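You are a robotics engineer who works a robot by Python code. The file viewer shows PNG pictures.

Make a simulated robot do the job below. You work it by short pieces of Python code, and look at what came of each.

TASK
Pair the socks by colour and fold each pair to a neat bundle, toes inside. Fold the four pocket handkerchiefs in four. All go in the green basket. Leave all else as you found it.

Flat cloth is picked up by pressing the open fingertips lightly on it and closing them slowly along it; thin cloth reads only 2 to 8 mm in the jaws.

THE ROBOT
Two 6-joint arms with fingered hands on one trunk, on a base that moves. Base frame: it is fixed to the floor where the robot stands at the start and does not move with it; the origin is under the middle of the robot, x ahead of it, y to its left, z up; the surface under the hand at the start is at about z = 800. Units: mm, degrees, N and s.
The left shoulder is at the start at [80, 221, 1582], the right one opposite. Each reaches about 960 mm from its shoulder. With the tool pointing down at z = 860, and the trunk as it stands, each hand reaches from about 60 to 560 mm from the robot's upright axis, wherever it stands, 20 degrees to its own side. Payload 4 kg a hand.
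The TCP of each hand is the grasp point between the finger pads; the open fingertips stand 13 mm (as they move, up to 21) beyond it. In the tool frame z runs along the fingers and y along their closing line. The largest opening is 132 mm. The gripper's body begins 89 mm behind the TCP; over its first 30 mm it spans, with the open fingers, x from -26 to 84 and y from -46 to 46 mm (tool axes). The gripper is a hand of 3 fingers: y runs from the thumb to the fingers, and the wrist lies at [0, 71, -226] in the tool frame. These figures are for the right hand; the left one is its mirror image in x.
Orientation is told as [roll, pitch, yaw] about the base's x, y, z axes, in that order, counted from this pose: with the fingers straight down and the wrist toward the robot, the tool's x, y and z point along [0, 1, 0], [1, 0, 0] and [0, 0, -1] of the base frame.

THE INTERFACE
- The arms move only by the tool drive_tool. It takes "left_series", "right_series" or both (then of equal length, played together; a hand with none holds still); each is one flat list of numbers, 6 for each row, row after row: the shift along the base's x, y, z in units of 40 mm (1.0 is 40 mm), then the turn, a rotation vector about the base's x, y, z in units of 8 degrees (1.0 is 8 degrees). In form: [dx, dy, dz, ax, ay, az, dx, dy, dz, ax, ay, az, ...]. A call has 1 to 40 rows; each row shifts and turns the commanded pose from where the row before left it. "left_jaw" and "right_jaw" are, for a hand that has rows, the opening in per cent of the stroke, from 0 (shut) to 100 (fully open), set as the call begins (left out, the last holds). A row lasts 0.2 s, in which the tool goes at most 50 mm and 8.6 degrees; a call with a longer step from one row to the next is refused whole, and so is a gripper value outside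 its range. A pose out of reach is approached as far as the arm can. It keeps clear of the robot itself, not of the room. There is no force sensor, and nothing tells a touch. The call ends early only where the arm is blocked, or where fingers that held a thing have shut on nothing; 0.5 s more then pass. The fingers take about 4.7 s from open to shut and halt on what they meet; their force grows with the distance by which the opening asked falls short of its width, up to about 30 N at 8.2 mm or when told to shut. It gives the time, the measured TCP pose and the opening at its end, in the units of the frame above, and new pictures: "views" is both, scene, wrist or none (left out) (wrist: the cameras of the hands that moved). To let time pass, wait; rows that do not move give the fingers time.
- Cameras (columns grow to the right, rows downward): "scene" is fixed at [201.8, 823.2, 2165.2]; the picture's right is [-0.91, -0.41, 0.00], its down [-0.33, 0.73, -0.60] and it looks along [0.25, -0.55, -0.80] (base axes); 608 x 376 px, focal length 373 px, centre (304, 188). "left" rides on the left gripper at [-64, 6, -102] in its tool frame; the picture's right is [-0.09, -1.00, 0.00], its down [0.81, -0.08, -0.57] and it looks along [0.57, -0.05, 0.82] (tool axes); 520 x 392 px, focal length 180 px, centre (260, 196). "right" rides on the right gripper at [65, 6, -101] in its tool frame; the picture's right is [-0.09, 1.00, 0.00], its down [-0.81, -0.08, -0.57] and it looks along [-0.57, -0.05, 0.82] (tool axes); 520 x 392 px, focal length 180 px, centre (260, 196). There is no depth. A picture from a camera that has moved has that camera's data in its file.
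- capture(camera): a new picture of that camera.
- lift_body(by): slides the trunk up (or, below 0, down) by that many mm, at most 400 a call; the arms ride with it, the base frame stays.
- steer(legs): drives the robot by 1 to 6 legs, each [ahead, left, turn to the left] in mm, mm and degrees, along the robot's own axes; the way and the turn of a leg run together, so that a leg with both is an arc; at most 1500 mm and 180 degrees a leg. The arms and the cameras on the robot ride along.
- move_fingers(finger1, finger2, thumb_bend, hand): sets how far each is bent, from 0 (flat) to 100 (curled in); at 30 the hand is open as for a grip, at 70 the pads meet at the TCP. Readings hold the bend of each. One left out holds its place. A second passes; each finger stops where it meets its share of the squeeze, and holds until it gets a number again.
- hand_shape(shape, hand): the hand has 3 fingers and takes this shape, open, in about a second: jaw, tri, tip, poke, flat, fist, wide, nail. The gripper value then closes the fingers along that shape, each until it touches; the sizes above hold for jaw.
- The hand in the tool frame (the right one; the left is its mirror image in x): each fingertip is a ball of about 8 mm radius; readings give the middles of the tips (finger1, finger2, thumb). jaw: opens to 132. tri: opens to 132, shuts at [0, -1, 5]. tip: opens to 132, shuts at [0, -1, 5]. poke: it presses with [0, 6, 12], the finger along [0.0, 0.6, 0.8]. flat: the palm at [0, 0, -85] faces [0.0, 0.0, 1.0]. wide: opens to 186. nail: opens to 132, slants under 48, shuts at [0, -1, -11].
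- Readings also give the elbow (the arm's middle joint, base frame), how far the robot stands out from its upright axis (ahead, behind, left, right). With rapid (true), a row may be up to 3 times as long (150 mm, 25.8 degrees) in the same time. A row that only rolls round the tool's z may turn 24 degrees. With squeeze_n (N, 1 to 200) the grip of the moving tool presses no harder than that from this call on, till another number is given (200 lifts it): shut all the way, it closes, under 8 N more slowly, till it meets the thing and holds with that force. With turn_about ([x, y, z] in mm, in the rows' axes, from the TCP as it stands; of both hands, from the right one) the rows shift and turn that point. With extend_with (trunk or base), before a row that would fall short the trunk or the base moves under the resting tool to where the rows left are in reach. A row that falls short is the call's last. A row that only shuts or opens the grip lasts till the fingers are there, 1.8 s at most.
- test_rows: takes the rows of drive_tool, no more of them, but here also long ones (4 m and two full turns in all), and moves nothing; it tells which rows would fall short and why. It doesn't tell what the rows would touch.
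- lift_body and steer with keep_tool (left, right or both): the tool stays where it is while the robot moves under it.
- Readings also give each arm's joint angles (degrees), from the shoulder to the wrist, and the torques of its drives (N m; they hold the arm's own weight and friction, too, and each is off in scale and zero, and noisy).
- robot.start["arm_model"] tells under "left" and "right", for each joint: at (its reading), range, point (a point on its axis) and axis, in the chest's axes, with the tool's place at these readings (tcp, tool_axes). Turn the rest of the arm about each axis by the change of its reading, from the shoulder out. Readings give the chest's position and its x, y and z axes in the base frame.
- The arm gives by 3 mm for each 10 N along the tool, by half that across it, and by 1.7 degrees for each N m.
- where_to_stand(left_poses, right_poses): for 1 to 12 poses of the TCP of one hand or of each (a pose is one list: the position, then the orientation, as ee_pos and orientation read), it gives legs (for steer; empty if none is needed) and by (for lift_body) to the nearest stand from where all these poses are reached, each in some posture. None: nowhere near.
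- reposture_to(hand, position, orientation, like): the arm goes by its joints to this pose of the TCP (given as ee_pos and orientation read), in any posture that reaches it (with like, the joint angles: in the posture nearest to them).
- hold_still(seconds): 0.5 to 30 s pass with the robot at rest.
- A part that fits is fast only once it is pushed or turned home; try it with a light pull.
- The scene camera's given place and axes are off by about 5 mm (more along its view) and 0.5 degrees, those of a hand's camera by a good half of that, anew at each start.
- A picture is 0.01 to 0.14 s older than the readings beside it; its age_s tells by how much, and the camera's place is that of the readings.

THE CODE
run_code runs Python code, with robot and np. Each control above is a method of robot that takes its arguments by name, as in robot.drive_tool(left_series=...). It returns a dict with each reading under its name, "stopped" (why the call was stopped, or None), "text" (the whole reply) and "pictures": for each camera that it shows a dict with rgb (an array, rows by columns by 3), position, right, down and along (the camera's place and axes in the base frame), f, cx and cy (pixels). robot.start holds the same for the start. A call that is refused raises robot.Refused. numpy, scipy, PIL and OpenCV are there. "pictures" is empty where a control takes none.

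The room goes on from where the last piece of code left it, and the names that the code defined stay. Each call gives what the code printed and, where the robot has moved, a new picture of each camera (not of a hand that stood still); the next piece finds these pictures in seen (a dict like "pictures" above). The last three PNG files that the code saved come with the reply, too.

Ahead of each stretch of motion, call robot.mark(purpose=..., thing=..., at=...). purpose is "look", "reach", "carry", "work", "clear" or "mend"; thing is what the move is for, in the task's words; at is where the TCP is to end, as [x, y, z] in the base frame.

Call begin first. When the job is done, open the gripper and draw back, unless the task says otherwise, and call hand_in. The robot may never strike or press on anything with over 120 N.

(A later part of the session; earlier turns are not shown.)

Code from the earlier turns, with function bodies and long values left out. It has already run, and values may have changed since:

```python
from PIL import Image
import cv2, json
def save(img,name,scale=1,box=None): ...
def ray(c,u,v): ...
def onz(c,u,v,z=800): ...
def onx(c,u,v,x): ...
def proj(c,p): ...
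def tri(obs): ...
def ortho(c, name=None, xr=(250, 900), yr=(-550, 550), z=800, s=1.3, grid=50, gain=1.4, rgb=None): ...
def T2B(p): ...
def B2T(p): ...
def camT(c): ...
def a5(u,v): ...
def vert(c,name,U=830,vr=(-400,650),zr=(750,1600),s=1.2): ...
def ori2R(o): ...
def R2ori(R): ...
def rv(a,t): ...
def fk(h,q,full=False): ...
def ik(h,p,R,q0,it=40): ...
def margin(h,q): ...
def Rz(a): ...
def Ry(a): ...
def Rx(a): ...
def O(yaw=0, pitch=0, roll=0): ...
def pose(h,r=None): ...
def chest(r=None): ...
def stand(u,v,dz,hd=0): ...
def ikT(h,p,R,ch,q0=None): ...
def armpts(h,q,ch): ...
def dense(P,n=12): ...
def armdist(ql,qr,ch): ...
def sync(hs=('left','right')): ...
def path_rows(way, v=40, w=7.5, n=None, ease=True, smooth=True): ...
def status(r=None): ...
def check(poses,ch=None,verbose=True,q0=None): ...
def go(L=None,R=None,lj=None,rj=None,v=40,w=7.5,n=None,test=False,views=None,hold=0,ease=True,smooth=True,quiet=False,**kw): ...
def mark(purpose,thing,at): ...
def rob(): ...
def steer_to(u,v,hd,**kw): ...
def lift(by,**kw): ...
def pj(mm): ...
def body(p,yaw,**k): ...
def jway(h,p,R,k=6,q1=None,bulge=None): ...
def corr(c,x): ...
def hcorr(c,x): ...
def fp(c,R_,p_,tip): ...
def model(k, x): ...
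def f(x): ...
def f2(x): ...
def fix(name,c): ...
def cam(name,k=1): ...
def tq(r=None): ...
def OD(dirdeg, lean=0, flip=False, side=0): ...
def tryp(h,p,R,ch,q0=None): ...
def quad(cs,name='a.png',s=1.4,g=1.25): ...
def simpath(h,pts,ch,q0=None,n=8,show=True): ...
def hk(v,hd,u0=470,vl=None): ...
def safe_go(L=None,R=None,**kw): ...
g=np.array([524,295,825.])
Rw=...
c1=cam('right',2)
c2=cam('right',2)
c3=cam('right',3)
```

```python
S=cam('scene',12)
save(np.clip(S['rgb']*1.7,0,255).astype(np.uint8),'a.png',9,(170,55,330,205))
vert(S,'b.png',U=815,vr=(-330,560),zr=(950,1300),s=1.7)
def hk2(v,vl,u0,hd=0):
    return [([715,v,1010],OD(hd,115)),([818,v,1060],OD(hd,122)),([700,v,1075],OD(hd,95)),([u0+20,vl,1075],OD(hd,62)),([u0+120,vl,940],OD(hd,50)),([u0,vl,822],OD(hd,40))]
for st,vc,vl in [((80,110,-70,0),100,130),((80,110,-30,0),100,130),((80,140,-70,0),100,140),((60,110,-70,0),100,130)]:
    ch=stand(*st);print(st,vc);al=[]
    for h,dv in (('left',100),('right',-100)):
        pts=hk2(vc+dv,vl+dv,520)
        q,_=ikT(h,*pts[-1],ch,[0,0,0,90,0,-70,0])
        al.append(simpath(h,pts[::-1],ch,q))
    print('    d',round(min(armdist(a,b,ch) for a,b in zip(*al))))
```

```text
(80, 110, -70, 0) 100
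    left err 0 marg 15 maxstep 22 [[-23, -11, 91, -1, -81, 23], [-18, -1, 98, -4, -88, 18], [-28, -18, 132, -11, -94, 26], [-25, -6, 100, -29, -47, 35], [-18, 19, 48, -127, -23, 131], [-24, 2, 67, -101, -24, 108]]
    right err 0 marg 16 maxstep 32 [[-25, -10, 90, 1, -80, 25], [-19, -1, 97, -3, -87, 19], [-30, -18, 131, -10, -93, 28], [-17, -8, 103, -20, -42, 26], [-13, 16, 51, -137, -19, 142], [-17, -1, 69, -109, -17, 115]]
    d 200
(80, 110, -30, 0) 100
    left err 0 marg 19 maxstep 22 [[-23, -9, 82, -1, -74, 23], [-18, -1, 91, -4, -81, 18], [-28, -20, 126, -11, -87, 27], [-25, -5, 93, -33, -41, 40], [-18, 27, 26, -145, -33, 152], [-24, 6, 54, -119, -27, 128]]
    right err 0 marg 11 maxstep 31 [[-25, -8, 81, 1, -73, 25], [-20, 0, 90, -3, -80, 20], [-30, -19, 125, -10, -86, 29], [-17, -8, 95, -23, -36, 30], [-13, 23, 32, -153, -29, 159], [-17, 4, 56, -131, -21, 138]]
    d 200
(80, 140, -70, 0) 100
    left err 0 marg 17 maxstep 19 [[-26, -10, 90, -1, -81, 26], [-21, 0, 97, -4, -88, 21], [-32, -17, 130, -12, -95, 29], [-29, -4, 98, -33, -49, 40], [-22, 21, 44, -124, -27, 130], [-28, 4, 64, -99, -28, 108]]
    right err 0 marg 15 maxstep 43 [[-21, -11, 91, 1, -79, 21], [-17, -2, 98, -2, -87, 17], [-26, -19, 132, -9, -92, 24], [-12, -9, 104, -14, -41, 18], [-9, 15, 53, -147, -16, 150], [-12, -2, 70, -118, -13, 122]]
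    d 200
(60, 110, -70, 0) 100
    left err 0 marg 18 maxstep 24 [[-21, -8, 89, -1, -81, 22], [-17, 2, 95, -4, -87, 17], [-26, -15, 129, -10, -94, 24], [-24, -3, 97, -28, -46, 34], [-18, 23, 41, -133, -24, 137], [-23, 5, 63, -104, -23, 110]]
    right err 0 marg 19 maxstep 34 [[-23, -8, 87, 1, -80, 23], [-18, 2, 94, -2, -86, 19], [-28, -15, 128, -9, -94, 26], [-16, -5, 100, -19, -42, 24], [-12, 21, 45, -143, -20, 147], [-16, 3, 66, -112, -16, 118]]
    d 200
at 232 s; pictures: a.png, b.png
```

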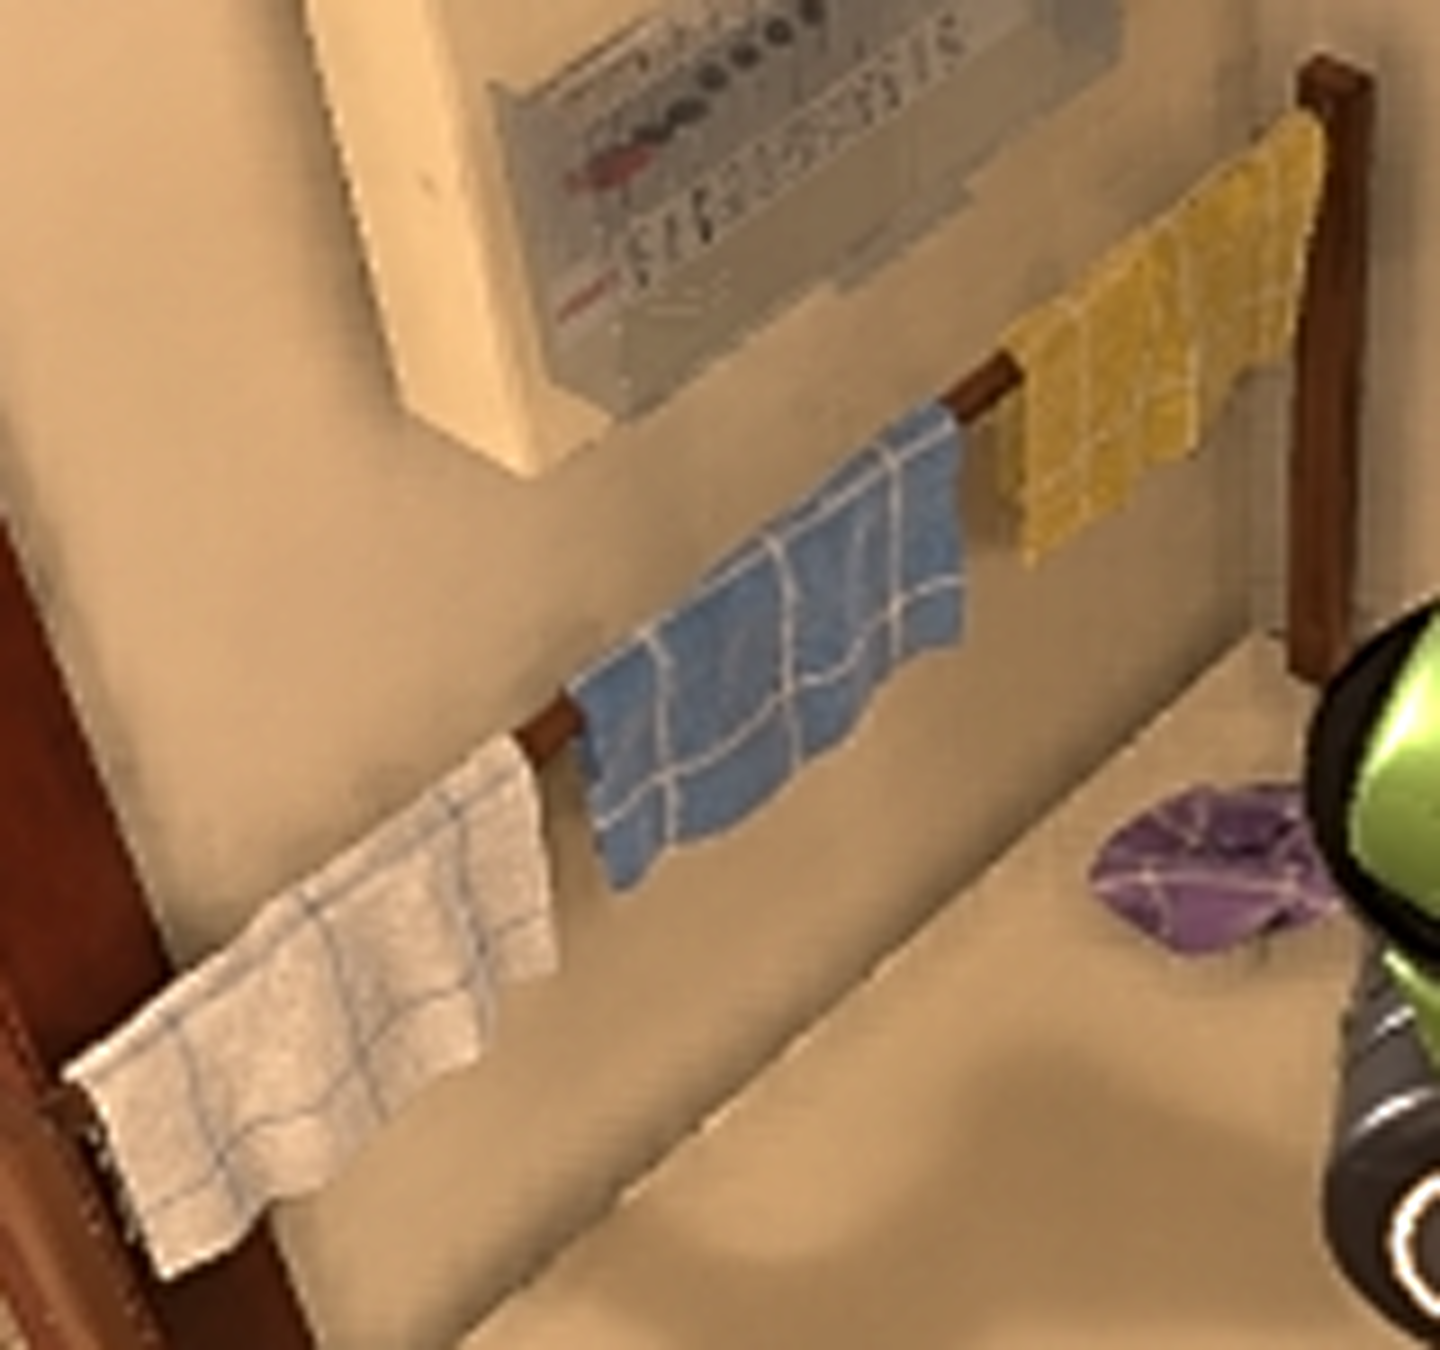

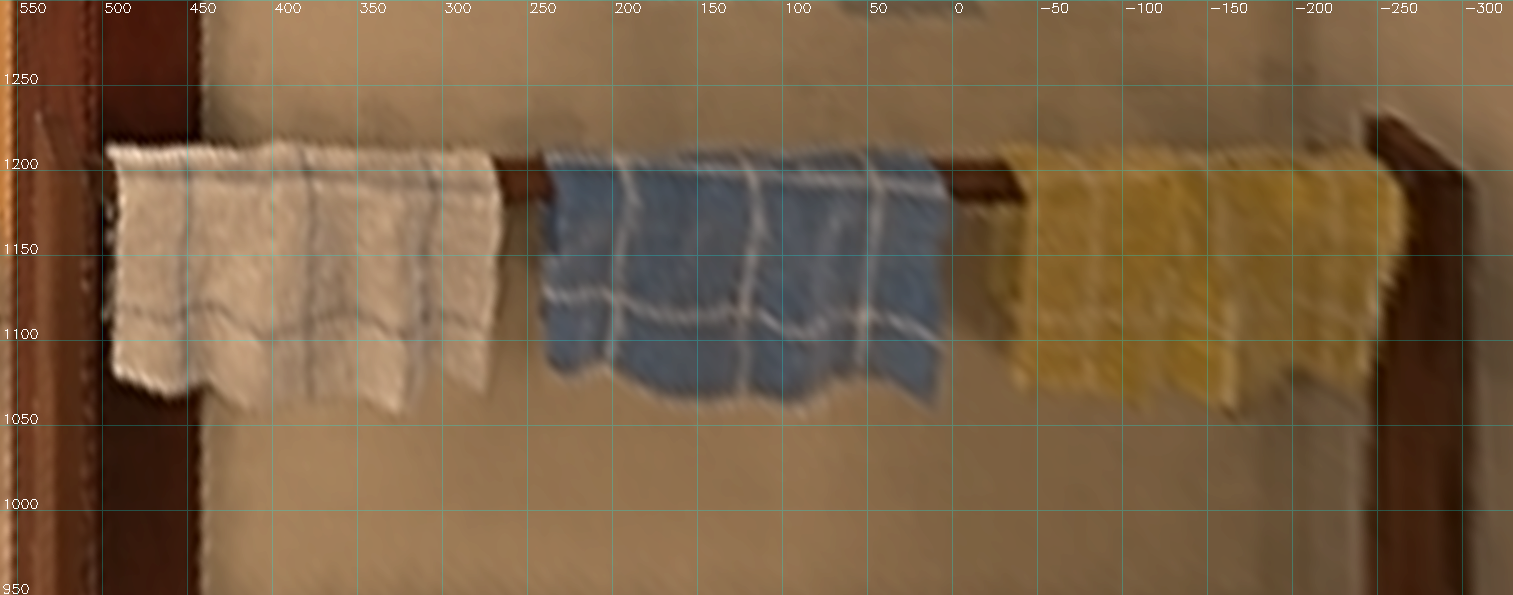

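```python
mark('reach','blue handkerchief',[818,15,1070])
u0,v0,h0=rob()
steer_to(82,115,h0)
Lw=jway('left',[735,215,1020],OD(0,118),k=6,q1=[-20,2,0,67,-101,-24,108])
Rw=jway('right',[735,15,1020],OD(0,118),k=6,q1=[-17,0,0,69,-109,-17,115])
print([a[0].round().tolist() for a in Lw],[a[0].round().tolist() for a in Rw])
ps=go(Lw,Rw,test=True)
```

```text
robot [ 81.5 112.6   1.3]
t 233.9 stopped None
  left [602.4 497.1 988.1] err [0. 0. 0.] rot err 0.0 w 50.2 bend [55.0, 55.0, 55.0] q [28, -14, 0, 109, 12, -67, -23]
  right [ 431.3 -152.5  933.9] err [0. 0. 0.] rot err 0.0 w 29.3 bend [61.0, 61.0, 61.0] q [10, -27, 0, 124, 0, -107, 1]
[[616.0, 543.0, 959.0], [643.0, 547.0, 969.0], [679.0, 511.0, 997.0], [714.0, 436.0, 1022.0], [735.0, 333.0, 1032.0], [735.0, 215.0, 1020.0]] [[482.0, -225.0, 933.0], [542.0, -267.0, 969.0], [606.0, -252.0, 1015.0], [665.0, -189.0, 1047.0], [710.0, -94.0, 1051.0], [735.0, 15.0, 1020.0]]
check rows 20 err {'left': np.float64(0.1), 'right': np.float64(0.1)} margin {'left': 38, 'right': 10} armdist 200 {'left': [-22, 4, 0, 65, -113, -22, 118], 'right': [-17, 1, 0, 68, -115, -20, 121]}
every row is in reach
left fingertips at the last pose, as now bent (base frame): [[751.0, 25.0, 1052.0], [756.0, 49.0, 1052.0], [783.0, 30.0, 993.0]]
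right fingertips at the last pose, as now bent (base frame): [[714.0, -146.0, 1043.0], [709.0, -170.0, 1044.0], [731.0, -163.0, 1001.0]]
at 234 s; pictures: scene, right, left
```

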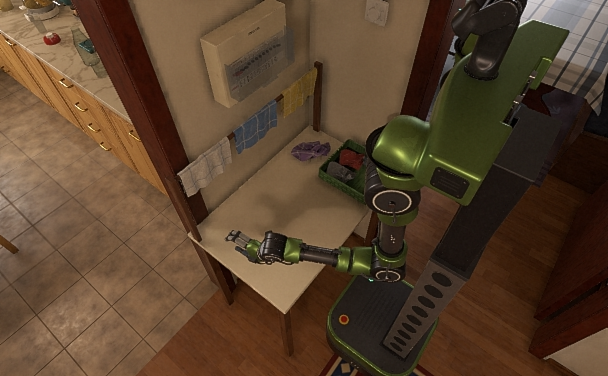

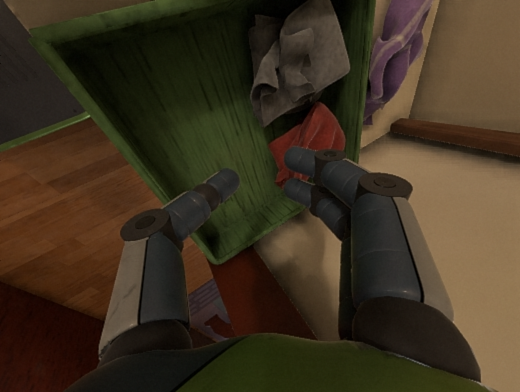

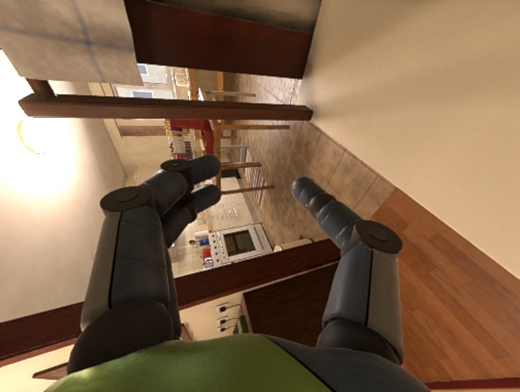

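```python
Lw=[([640,380,1000],OD(4,80)),([690,250,1012],OD(0,95)),([735,215,1020],OD(0,118))]
Rw=[([540,-50,985],OD(-4,60)),([660,15,1012],OD(0,90)),([735,15,1020],OD(0,118))]
_,ps=path_rows({'left':Lw,'right':Rw});check(ps)
safe_go(Lw,Rw,lj=pj(60),rj=pj(60))
La=cam('left',3);Ra=cam('right',3);quad([La,Ra],g=1.4)
```

```text
check rows 13 err {'left': np.float64(0.0), 'right': np.float64(0.2)} margin {'left': 36, 'right': 11} armdist 200 {'left': [-22, 4, 0, 65, -113, -22, 118], 'right': [-17, 1, 0, 68, -115, -20, 121]}
t 237.2 stopped None
  left [ 734.3  214.5 1020.1] err [-0.7 -0.5  0.1] rot err 0.3 w 59.7 bend [52.0, 52.0, 52.0] q [-20, 2, 0, 66, -116, -20, 122]
  right [ 734.8   14.1 1018.4] err [-0.2 -0.9 -1.6] rot err 0.1 w 59.3 bend [52.0, 52.0, 52.0] q [-20, 1, 0, 67, -113, -22, 118]
at 237 s; pictures: scene, right, left, a.png
```

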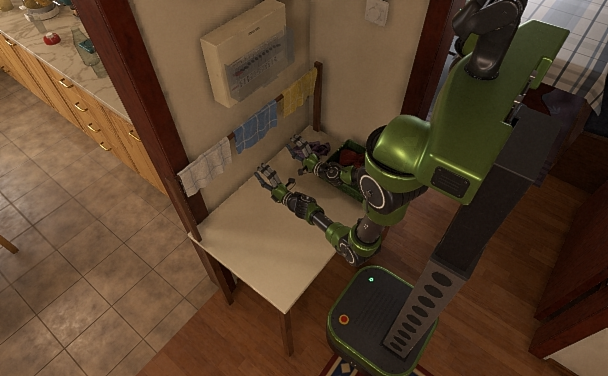

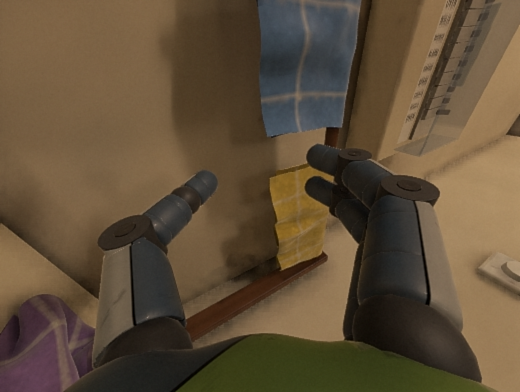

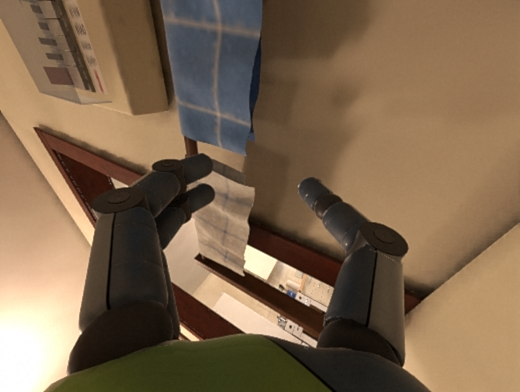

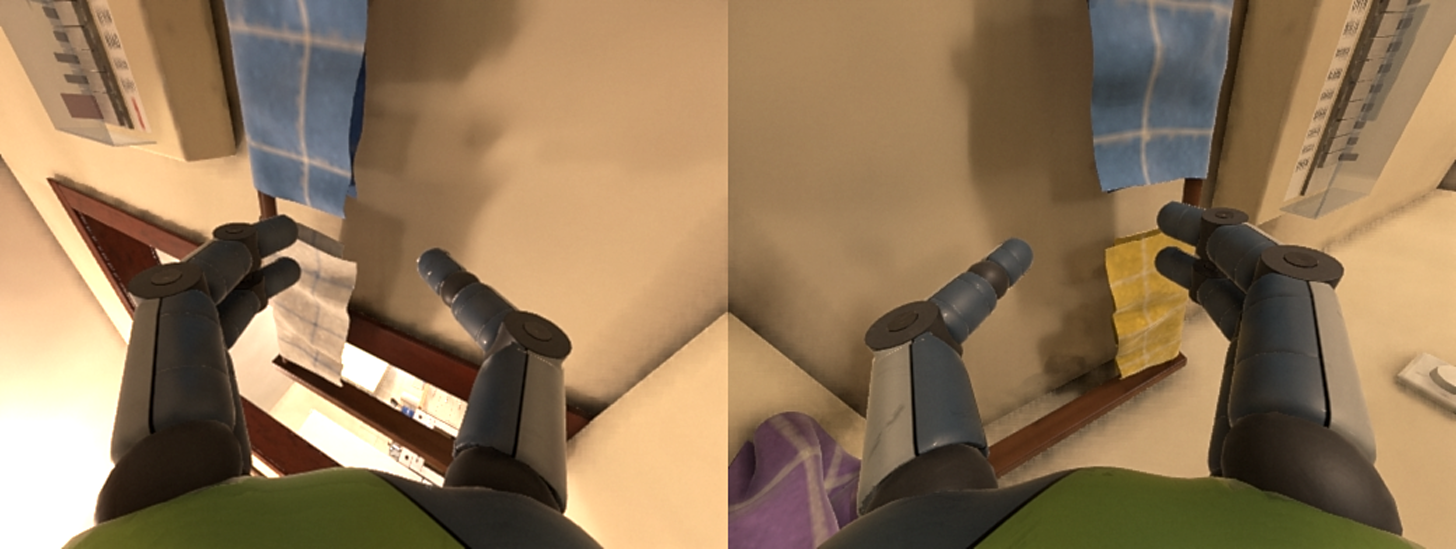

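```python
def zoom(c,name,box,s,g=1.5,step=20):
    a=np.clip(c['rgb'].astype(float)*g,0,255).astype(np.uint8)[box[1]:box[3],box[0]:box[2]]
    a=cv2.resize(a,None,fx=s,fy=s,interpolation=cv2.INTER_CUBIC)
    for x in range(-(-box[0]//step)*step,box[2],step):
        X_=int((x-box[0])*s);cv2.line(a,(X_,0),(X_,8),(255,255,0),1);cv2.putText(a,str(x),(X_+2,20),0,.4,(255,255,0),1)
    for y in range(-(-box[1]//step)*step,box[3],step):
        Y_=int((y-box[1])*s);cv2.line(a,(0,Y_),(8,Y_),(255,255,0),1);cv2.putText(a,str(y),(10,Y_+4),0,.4,(255,255,0),1)
    Image.fromarray(a).save(name)
zoom(La,'a.png',(140,0,320,290),4);zoom(Ra,'b.png',(230,0,380,290),4)
def s9(x,y): return 170+x/9,55+y/9
print('blue L',tri([(La,246,156),(S,*s9(615,893))]))
print('blue R',tri([(Ra,266,137),(S,*s9(962,645))]))
print('blue L stripe',tri([(La,221,147),(S,*s9(597,826))]),tri([(La,219,115),(S,*s9(668,782))]))
print('blue R stripe',tri([(Ra,299,132),(S,*s9(965,582))]),tri([(Ra,298,96),(S,*s9(897,607))]))
print('white R',tri([(La,254,187),(S,*s9(557,972))]),'white L',tri([(La,244,276),(S,*s9(165,1280))]))
print('yellow L',tri([(Ra,270,178),(S,*s9(1030,565))]),'yellow R',tri([(Ra,281,270),(S,*s9(1290,365))]))
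```

```text
blue L (array([ 818.91920476,  234.90507683, 1079.01065374]), [np.float64(0.592623431912895), np.float64(0.5926234319129352)])
blue R (array([ 811.02040797,   15.13311053, 1065.27771448]), [np.float64(0.053392196011290256), np.float64(0.053392196011245875)])
blue L stripe (array([ 821.71216475,  234.50719167, 1119.17810085]), [np.float64(0.35802614679061445), np.float64(0.35802614679083955)]) (array([ 817.83605713,  195.1363569 , 1116.90059088]), [np.float64(0.2925396149028096), np.float64(0.29253961490287456)])
blue R stripe (array([ 807.23389578,   12.88589201, 1105.3185675 ]), [np.float64(0.4795024522090642), np.float64(0.47950245220904253)]) (array([ 817.01255822,   47.75802281, 1110.30166283]), [np.float64(0.761157941517684), np.float64(0.7611579415177296)])
white R (array([ 818.04144717,  274.20833232, 1063.90176012]), [np.float64(0.16238186923791906), np.float64(0.16238186923799702)]) white L (array([ 820.02261034,  490.49084012, 1071.37383225]), [np.float64(0.8056390015381274), np.float64(0.8056390015381878)])
yellow L (array([ 817.68083953,  -40.66347178, 1070.52144167]), [np.float64(1.2303833953690577), np.float64(1.2303833953690904)]) yellow R (array([ 807.42874412, -230.4491804 , 1073.01076121]), [np.float64(0.8333007167512199), np.float64(0.8333007167513933)])
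at 237 s; pictures: a.png, b.png
```

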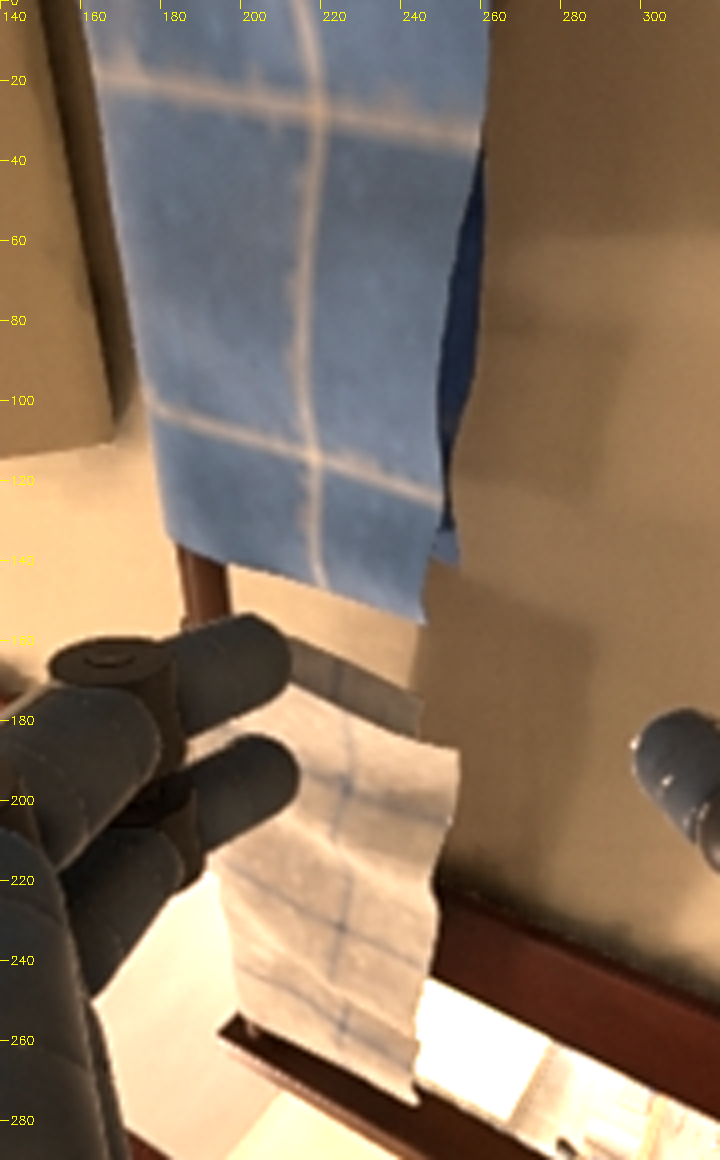

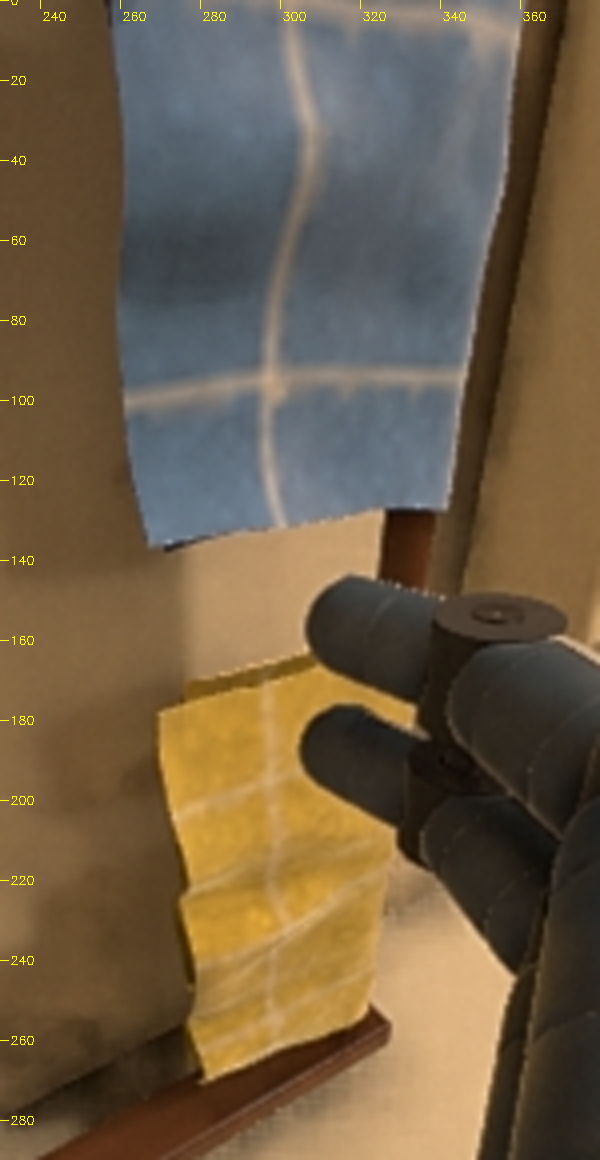

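```python
def onv(c,x,y,v):
    o,d=ray(c,x,y);return o+d*(v-o[1])/d[1]
for v in (225,235,245): print('blue back L',v,onv(La,254.5,141.5,v).round())
for U in (835,845,855): print('U',U,onx(La,254.5,141.5,U).round(),'white back',onx(La,245,174,U).round(),'yellow back',onx(Ra,277,171,U).round(),'blue back R',onx(Ra,271,137.5,U).round())
print('top L',tri([(La,181.5,135),(S,*s9(572,690))]),'top R',tri([(Ra,342,127),(S,*s9(948,410))]))
print('post top R',tri([(Ra,327,256),(S,*s9(1368,85))]))
print('fusebox corner',tri([(La,168,111),(S,*s9(408,410))]),tri([(La,133,115),(S,*s9(533,480))]))
print('wall by table',onz(Ra,110,323,801),onz(La,424,300,801))
```

```text
blue back L 225 [ 846.  225. 1083.]
blue back L 235 [ 872.  235. 1097.]
blue back L 245 [ 899.  245. 1112.]
U 835 [ 835.  221. 1077.] white back [ 835.  270. 1089.] yellow back [ 835.  -43. 1091.] blue back R [ 835.    5. 1085.]
U 845 [ 845.  225. 1082.] white back [ 845.  277. 1095.] yellow back [ 845.  -49. 1097.] blue back R [ 845.    1. 1091.]
U 855 [ 855.  229. 1088.] white back [ 855.  283. 1101.] yellow back [ 855.  -55. 1103.] blue back R [ 855.   -2. 1096.]
top L (array([ 823.75457456,  233.23147028, 1194.14296728]), [np.float64(2.7698669184214926), np.float64(2.769866918421318)]) top R (array([ 820.85553752,   -0.54884271, 1189.21268503]), [np.float64(1.2500507599385566), np.float64(1.2500507599383175)])
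post top R (array([ 812.00369836, -290.08267227, 1200.0601771 ]), [np.float64(3.5034619627828643), np.float64(3.503461962783046)])
fusebox corner (array([ 892.60875488,  227.86443564, 1301.89386113]), [np.float64(0.2175283649385895), np.float64(0.21752836493871455)]) (array([ 825.24275514,  226.7045615 , 1301.92965567]), [np.float64(0.07634539119229536), np.float64(0.07634539119227535)])
wall by table [ 860.78141774 -215.92788353  801.        ] [876.009412   400.62239822 801.        ]
at 237 s; pictures: none, as the robot has not moved
```

```python
gL=np.array([820,220,1095.]);gR=np.array([815,29,1084.])
Lw=[(gL+[-25,0,-45],OD(0,123)),(gL+[-3,0,-25],OD(0,125)),(gL,OD(0,125))]
Rw=[(gR+[-25,0,-42],OD(0,123)),(gR+[-3,0,-25],OD(0,125)),(gR,OD(0,125))]
_,ps=path_rows({'left':Lw,'right':Rw},v=15);check(ps)
safe_go(Lw,Rw,lj=pj(44),rj=pj(44),v=15)
La=cam('left',3);Ra=cam('right',3);quad([La,Ra],g=1.4)
```

```text
check rows 10 err {'left': np.float64(0.3), 'right': np.float64(0.3)} margin {'left': 29, 'right': 28} armdist 191 {'left': [-17, 15, 0, 59, -125, -19, 127], 'right': [-16, 13, 0, 59, -127, -21, 130]}
t 239.7 stopped None
  left [ 820.5  219.3 1094.3] err [ 0.5 -0.7 -0.7] rot err 0.2 w 43.7 bend [57.0, 57.0, 57.0] q [-16, 14, 0, 60, -129, -18, 132]
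  right [ 815.5   28.8 1083. ] err [ 0.5 -0.2 -1. ] rot err 0.2 w 45.2 bend [57.0, 57.0, 56.0] q [-17, 14, 0, 59, -124, -22, 127]
at 240 s; pictures: scene, right, left, a.png
```

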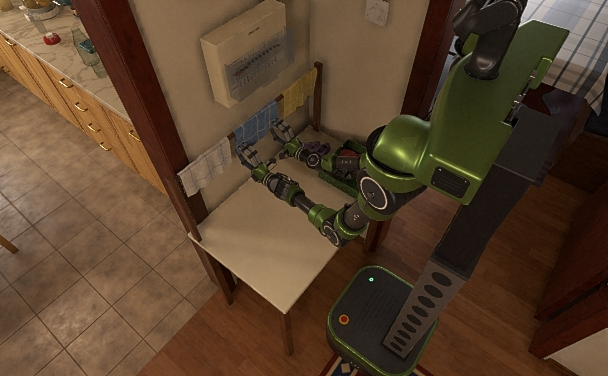

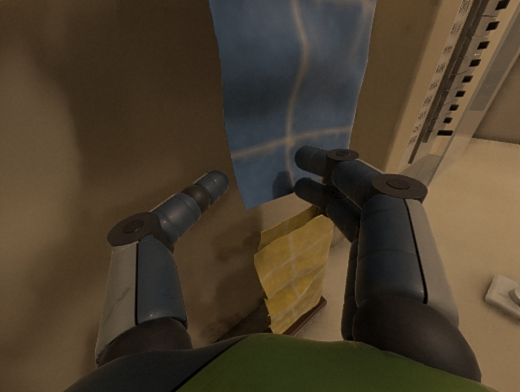

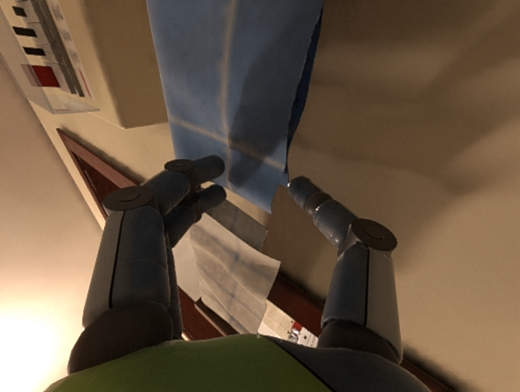

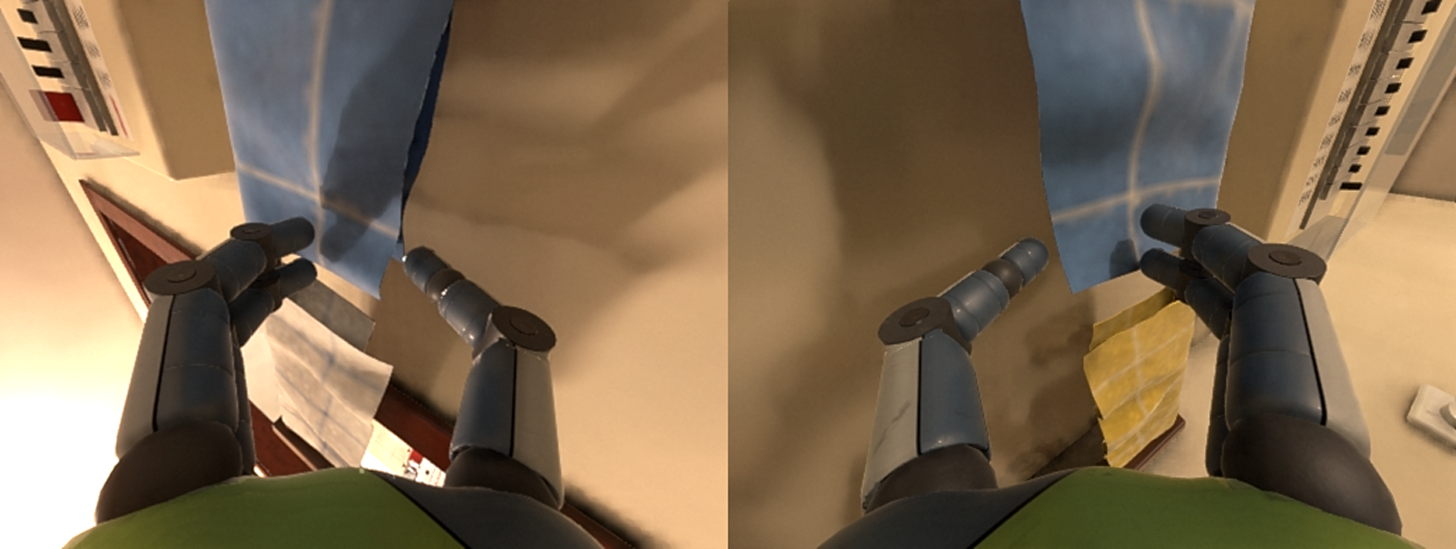

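```python
print(tri([(La,271,212),(S,*s9(615,893))]),tri([(Ra,246,209),(S,*s9(962,645))]))
go([(None,None)],[(None,None)],lj=0,rj=0,n=1,hold=8);tq()
L1_=cam('left',2);R1_=cam('right',2)
mark('carry','blue handkerchief',[540,220,1075])
go([(gL+[-35,1,5],OD(0,118))],[(gR+[-32,-1,12],OD(0,118))],v=12)
La=cam('left',3);Ra=cam('right',3);quad([L1_,R1_,La,Ra],g=1.4)
```

```text
(array([ 819.8930575 ,  233.59137695, 1078.39256914]), [np.float64(0.273027511736805), np.float64(0.2730275117364373)]) (array([ 810.4394635 ,   16.55127606, 1066.57871435]), [np.float64(0.6208253562555311), np.float64(0.6208253562554644)])
t 244.9 stopped None
  left [ 819.7  219.7 1096. ] err [-0.3 -0.3  1. ] rot err 0.2 w 0.0 bend [71.0, 72.0, 70.0] q [-16, 14, 0, 61, -128, -18, 131]
  right [ 815.2   28.4 1084. ] err [ 0.2 -0.6  0. ] rot err 0.1 w 0.0 bend [72.0, 72.0, 70.0] q [-17, 13, 0, 59, -123, -22, 127]
    left tq [-1.46, 12.69, 0.2, 7.84, -0.19, -0.65, 0.06] tips [[-11.6, 3.6, 6.0], [12.1, 2.1, 4.9], [0.5, -4.8, 4.3]]
    right tq [-0.21, 12.35, -0.33, 6.16, -0.17, -0.73, -0.05] tips [[12.9, 3.3, 5.1], [-12.1, 1.5, 6.1], [-0.5, -3.8, 2.5]]
t 246.4 stopped None
  left [ 785.1  220.  1100.8] err [ 0.1 -1.   0.8] rot err 0.4 w 0.0 bend [71.0, 72.0, 70.0] q [-17, 5, 0, 78, -76, -16, 79]
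  right [ 783.1   27.9 1096.1] err [ 0.1 -0.1  0.1] rot err 0.2 w 0.0 bend [72.0, 72.0, 70.0] q [-19, 5, 0, 77, -79, -20, 82]
at 246 s; pictures: scene, right, left, a.png
```

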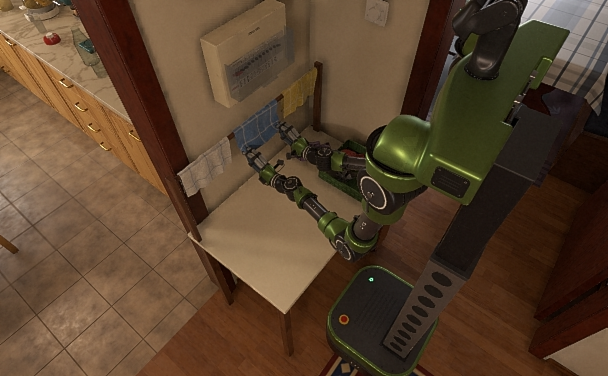

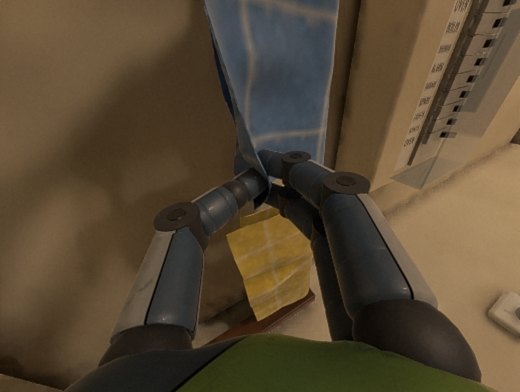

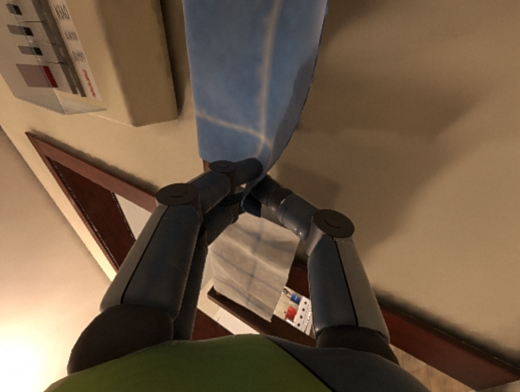

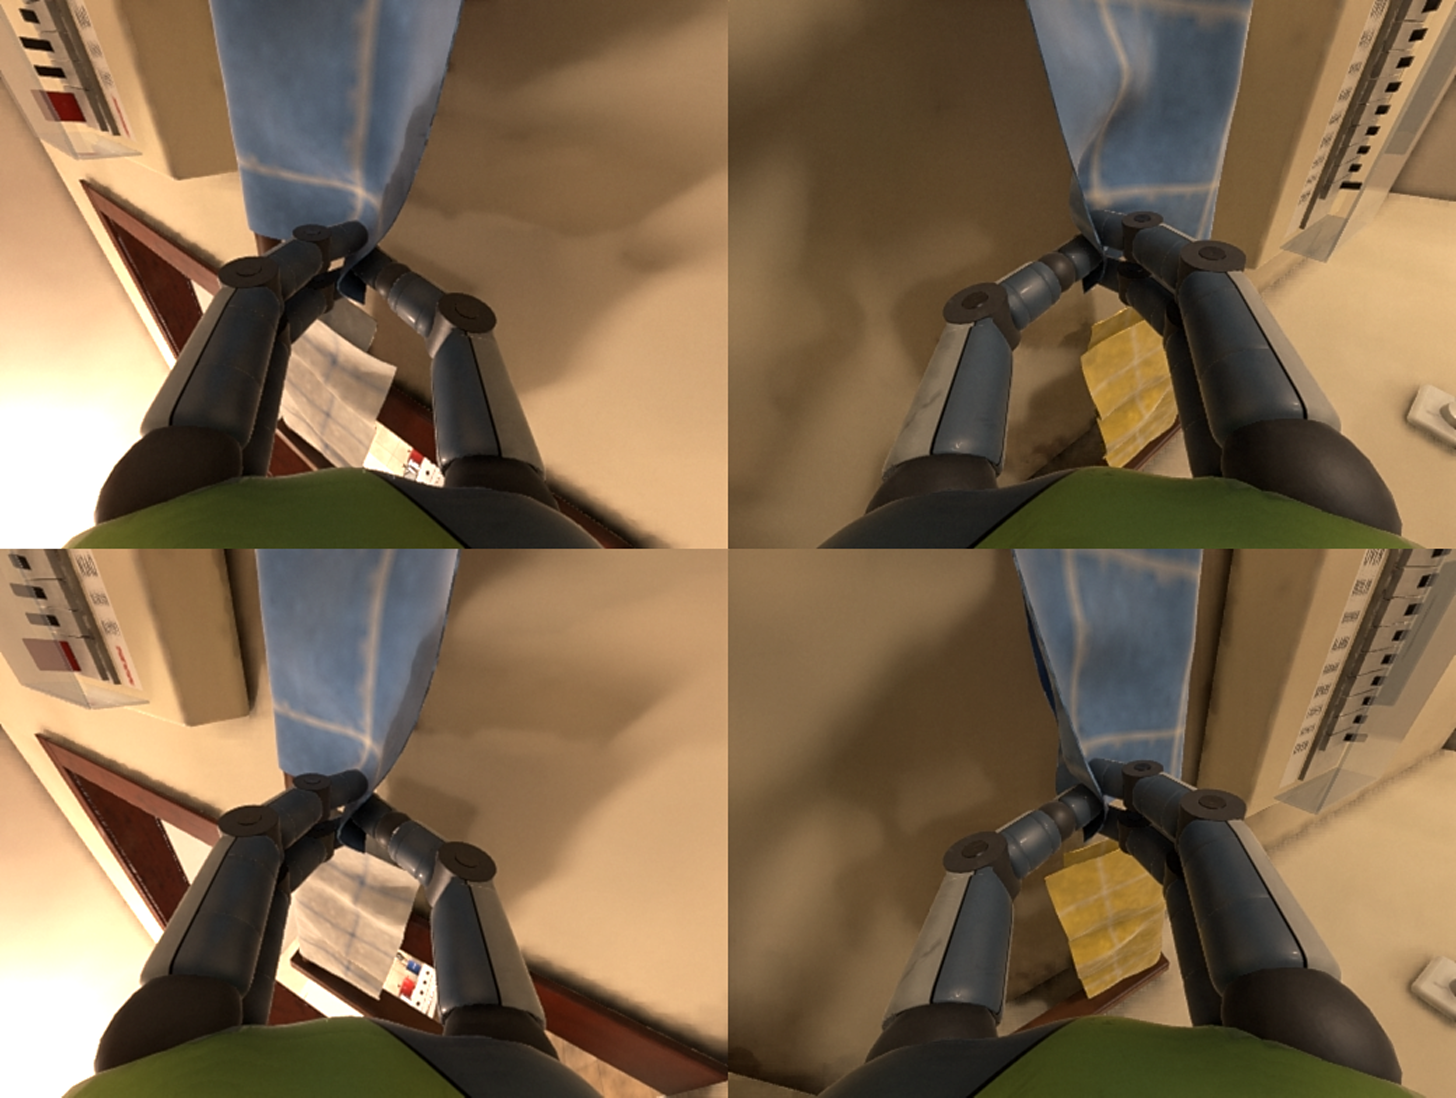

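```python
def two(pts,vL,vR):
    return [([u,vL,z],OD(0,p)) for u,z,p in pts],[([u,vR,z],OD(0,p)) for u,z,p in pts]
Lw,Rw=two([(710,1105,100),(620,1095,80),(545,1065,65),(520,1035,60)],228,33)
_,ps=path_rows({'left':Lw,'right':Rw},v=20);check(ps)
safe_go(Lw,Rw,v=20,w=6)
La=cam('left',3);Ra=cam('right',3);quad([La,Ra],g=1.4)
S2=cam('scene',6);zoom(S2,'b.png',(220,120,370,270),6)
```

```text
check rows 16 err {'left': np.float64(0.2), 'right': np.float64(0.2)} margin {'left': 17, 'right': 17} armdist 193 {'left': [-32, -23, 0, 129, -10, -89, 29], 'right': [-33, -23, 0, 129, -11, -89, 33]}
t 250.9 stopped None
  left [ 520.2  227.3 1036.2] err [ 0.2 -0.7  1.2] rot err 0.3 w 0.0 bend [71.0, 72.0, 70.0] q [-29, -24, 0, 130, -9, -87, 27]
  right [ 520.1   32.8 1035.7] err [ 0.1 -0.2  0.7] rot err 0.1 w 0.0 bend [71.0, 72.0, 71.0] q [-37, -22, 0, 128, -12, -91, 36]
at 253 s; pictures: scene, right, left, a.png, b.png
```

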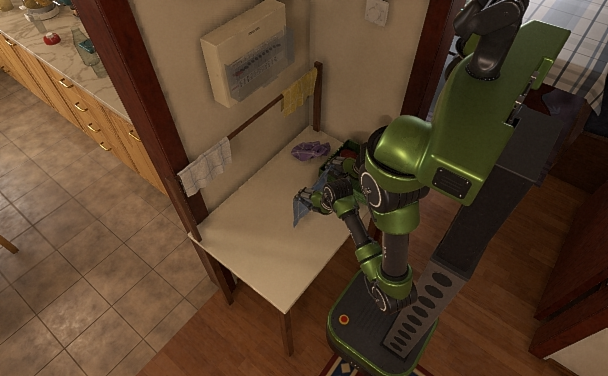

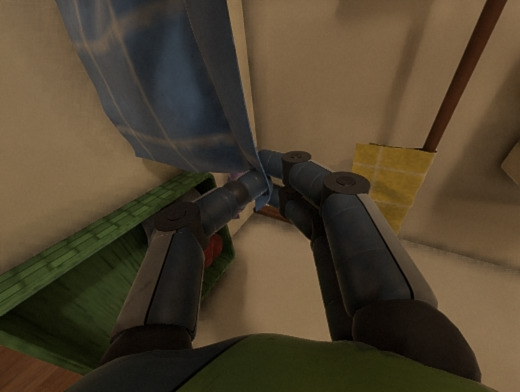

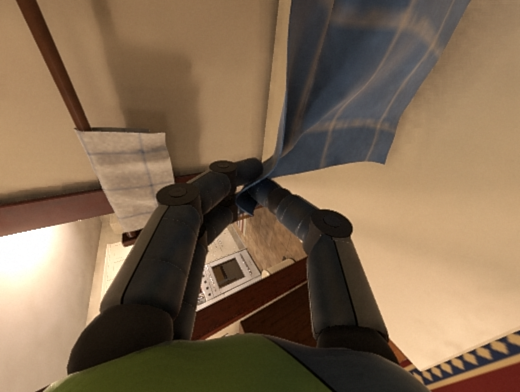

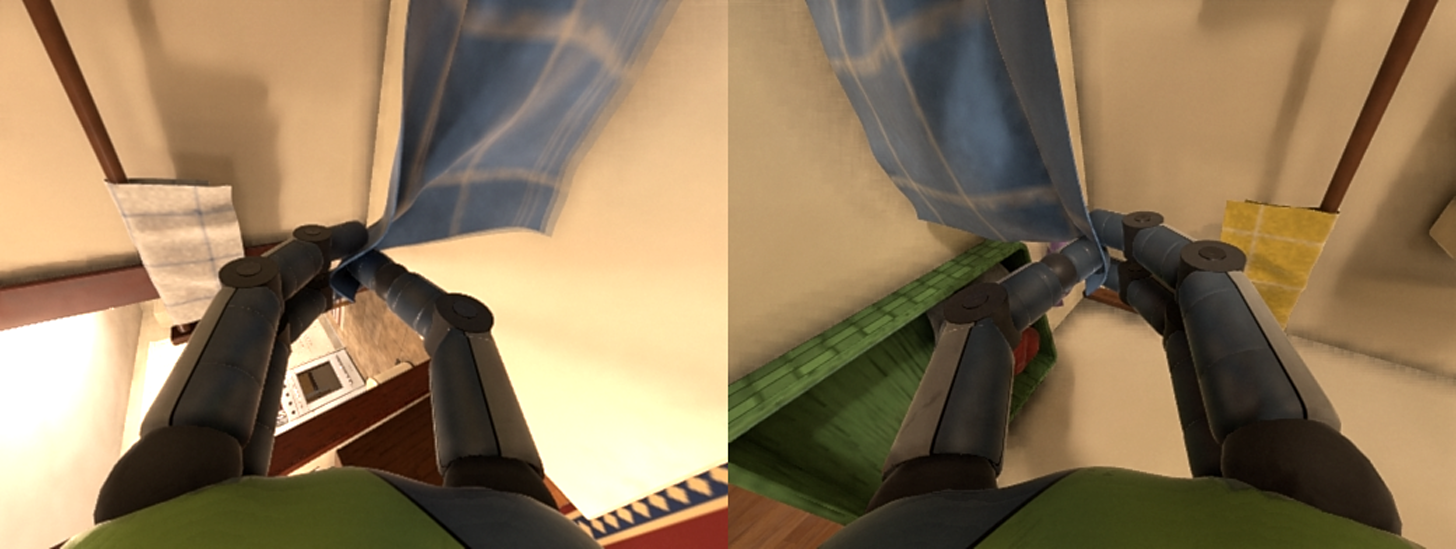

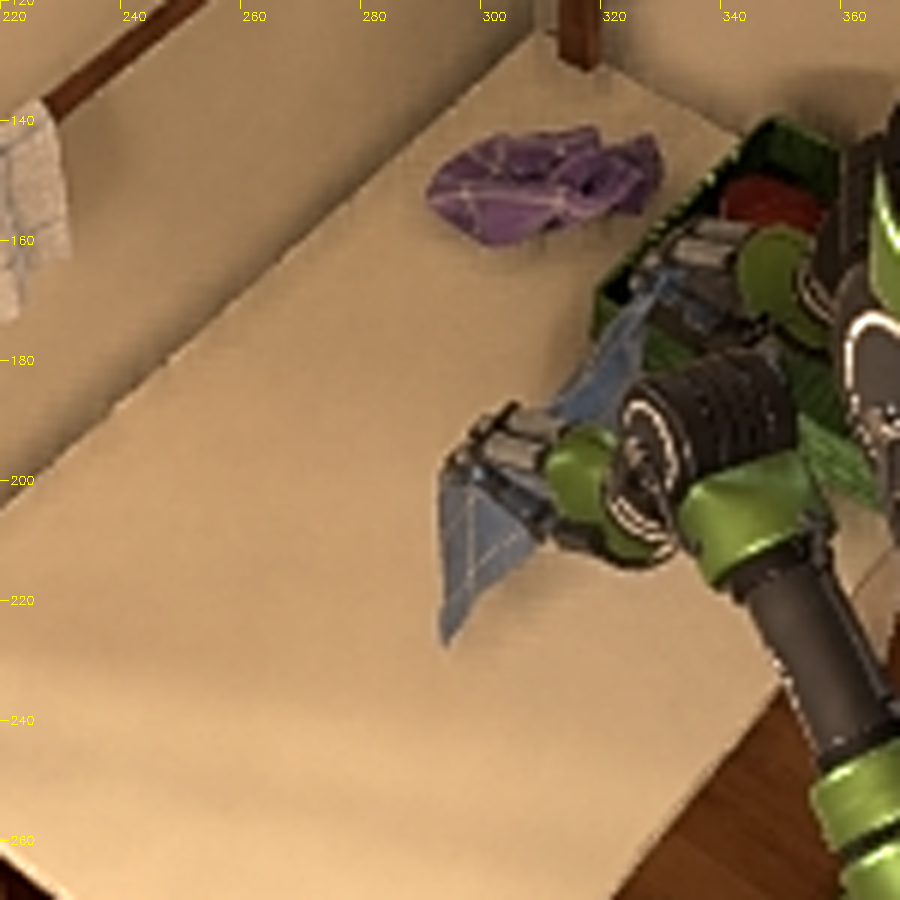

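```python
La=cam('left',2);Ra=cam('right',2);S2=cam('scene',6)
def blob(c,kind):
    a=c['rgb'].astype(int);r,g,b=a[...,0],a[...,1],a[...,2]
    return {'blue':(b>r+2)&(b>40),'yellow':(r>1.0*g)&(b<0.45*g)&(g>0.68*r),'purple':(b>g+4)&(r>g+8)}[kind]
zoom(La,'a.png',(240,60,460,240),4,g=1.3);zoom(Ra,'b.png',(80,60,300,240),4,g=1.5);zoom(S2,'c.png',(270,170,340,240),10)
```

```text
at 253 s; pictures: a.png, b.png, c.png
```

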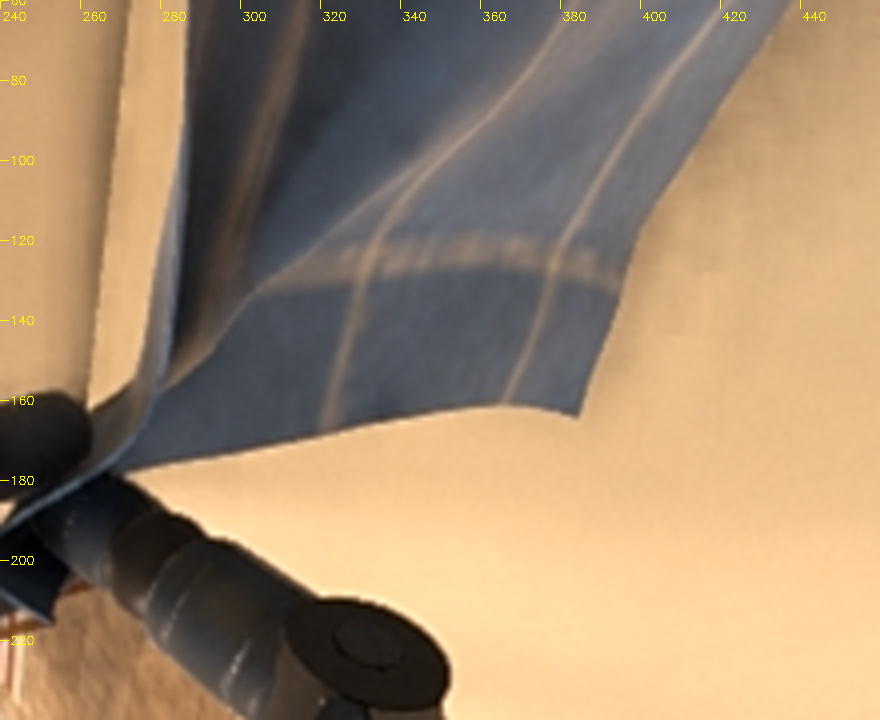

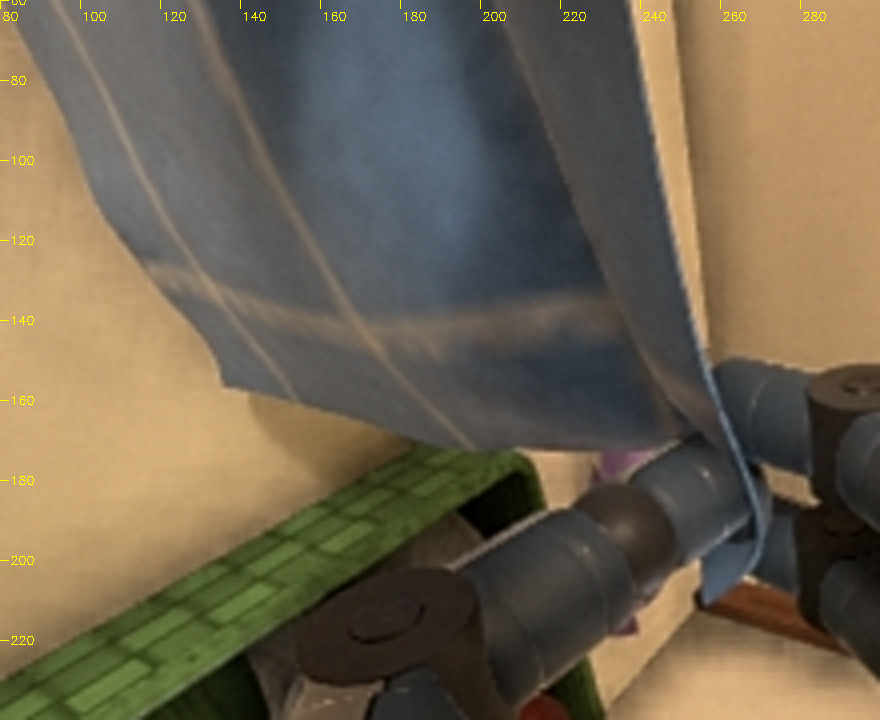

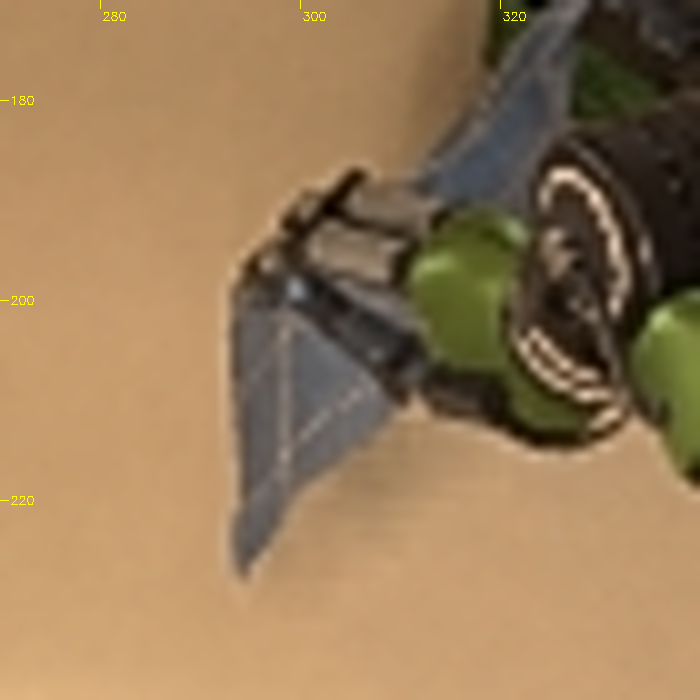

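```python
pb,e=tri([(La,385,164.5),(S2,294.3,228)]);print(pb,e,onz(Ra,135.5,156.5,pb[2]))
mark('work','blue handkerchief',[540,228,820])
Lw,Rw=two([(532,1020,60),(562,990,58),(610,942,55),(660,892,52)],228,33)
_,ps=path_rows({'left':Lw,'right':Rw},v=16);check(ps)
safe_go(Lw,Rw,v=16)
La=cam('left',3);Ra=cam('right',3);quad([La,Ra],g=1.4)
def ortho2(name,xr,yr,z=802,s=2.5,gain=1.4,grid=20,cs=None):
    cs=cs or (La,Ra)
    Image.fromarray(np.concatenate([ortho(c,None,xr=xr,yr=yr,z=z,s=s,gain=gain,grid=grid) for c in cs],1)).save(name)
ortho2('b.png',(460,720),(-20,280))
```

```text
[533.88246705 247.54028932 831.89788167] [np.float64(1.7006468693873), np.float64(1.7006468693871957)] [540.56769995  16.05733421 831.89788167]
check rows 14 err {'left': np.float64(0.3), 'right': np.float64(0.3)} margin {'left': 20, 'right': 20} armdist 195 {'left': [-19, 1, 0, 88, -4, -77, 18], 'right': [-19, 0, 0, 88, -4, -77, 21]}
t 256.0 stopped None
  left [659.9 227.7 892.8] err [-0.1 -0.3  0.8] rot err 0.3 w 0.0 bend [71.0, 72.0, 70.0] q [-17, 0, 0, 89, -3, -76, 17]
  right [659.6  32.7 892.4] err [-0.4 -0.3  0.4] rot err 0.2 w 0.0 bend [71.0, 72.0, 71.0] q [-21, 0, 0, 88, -5, -77, 23]
at 256 s; pictures: scene, right, left, a.png, b.png
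```

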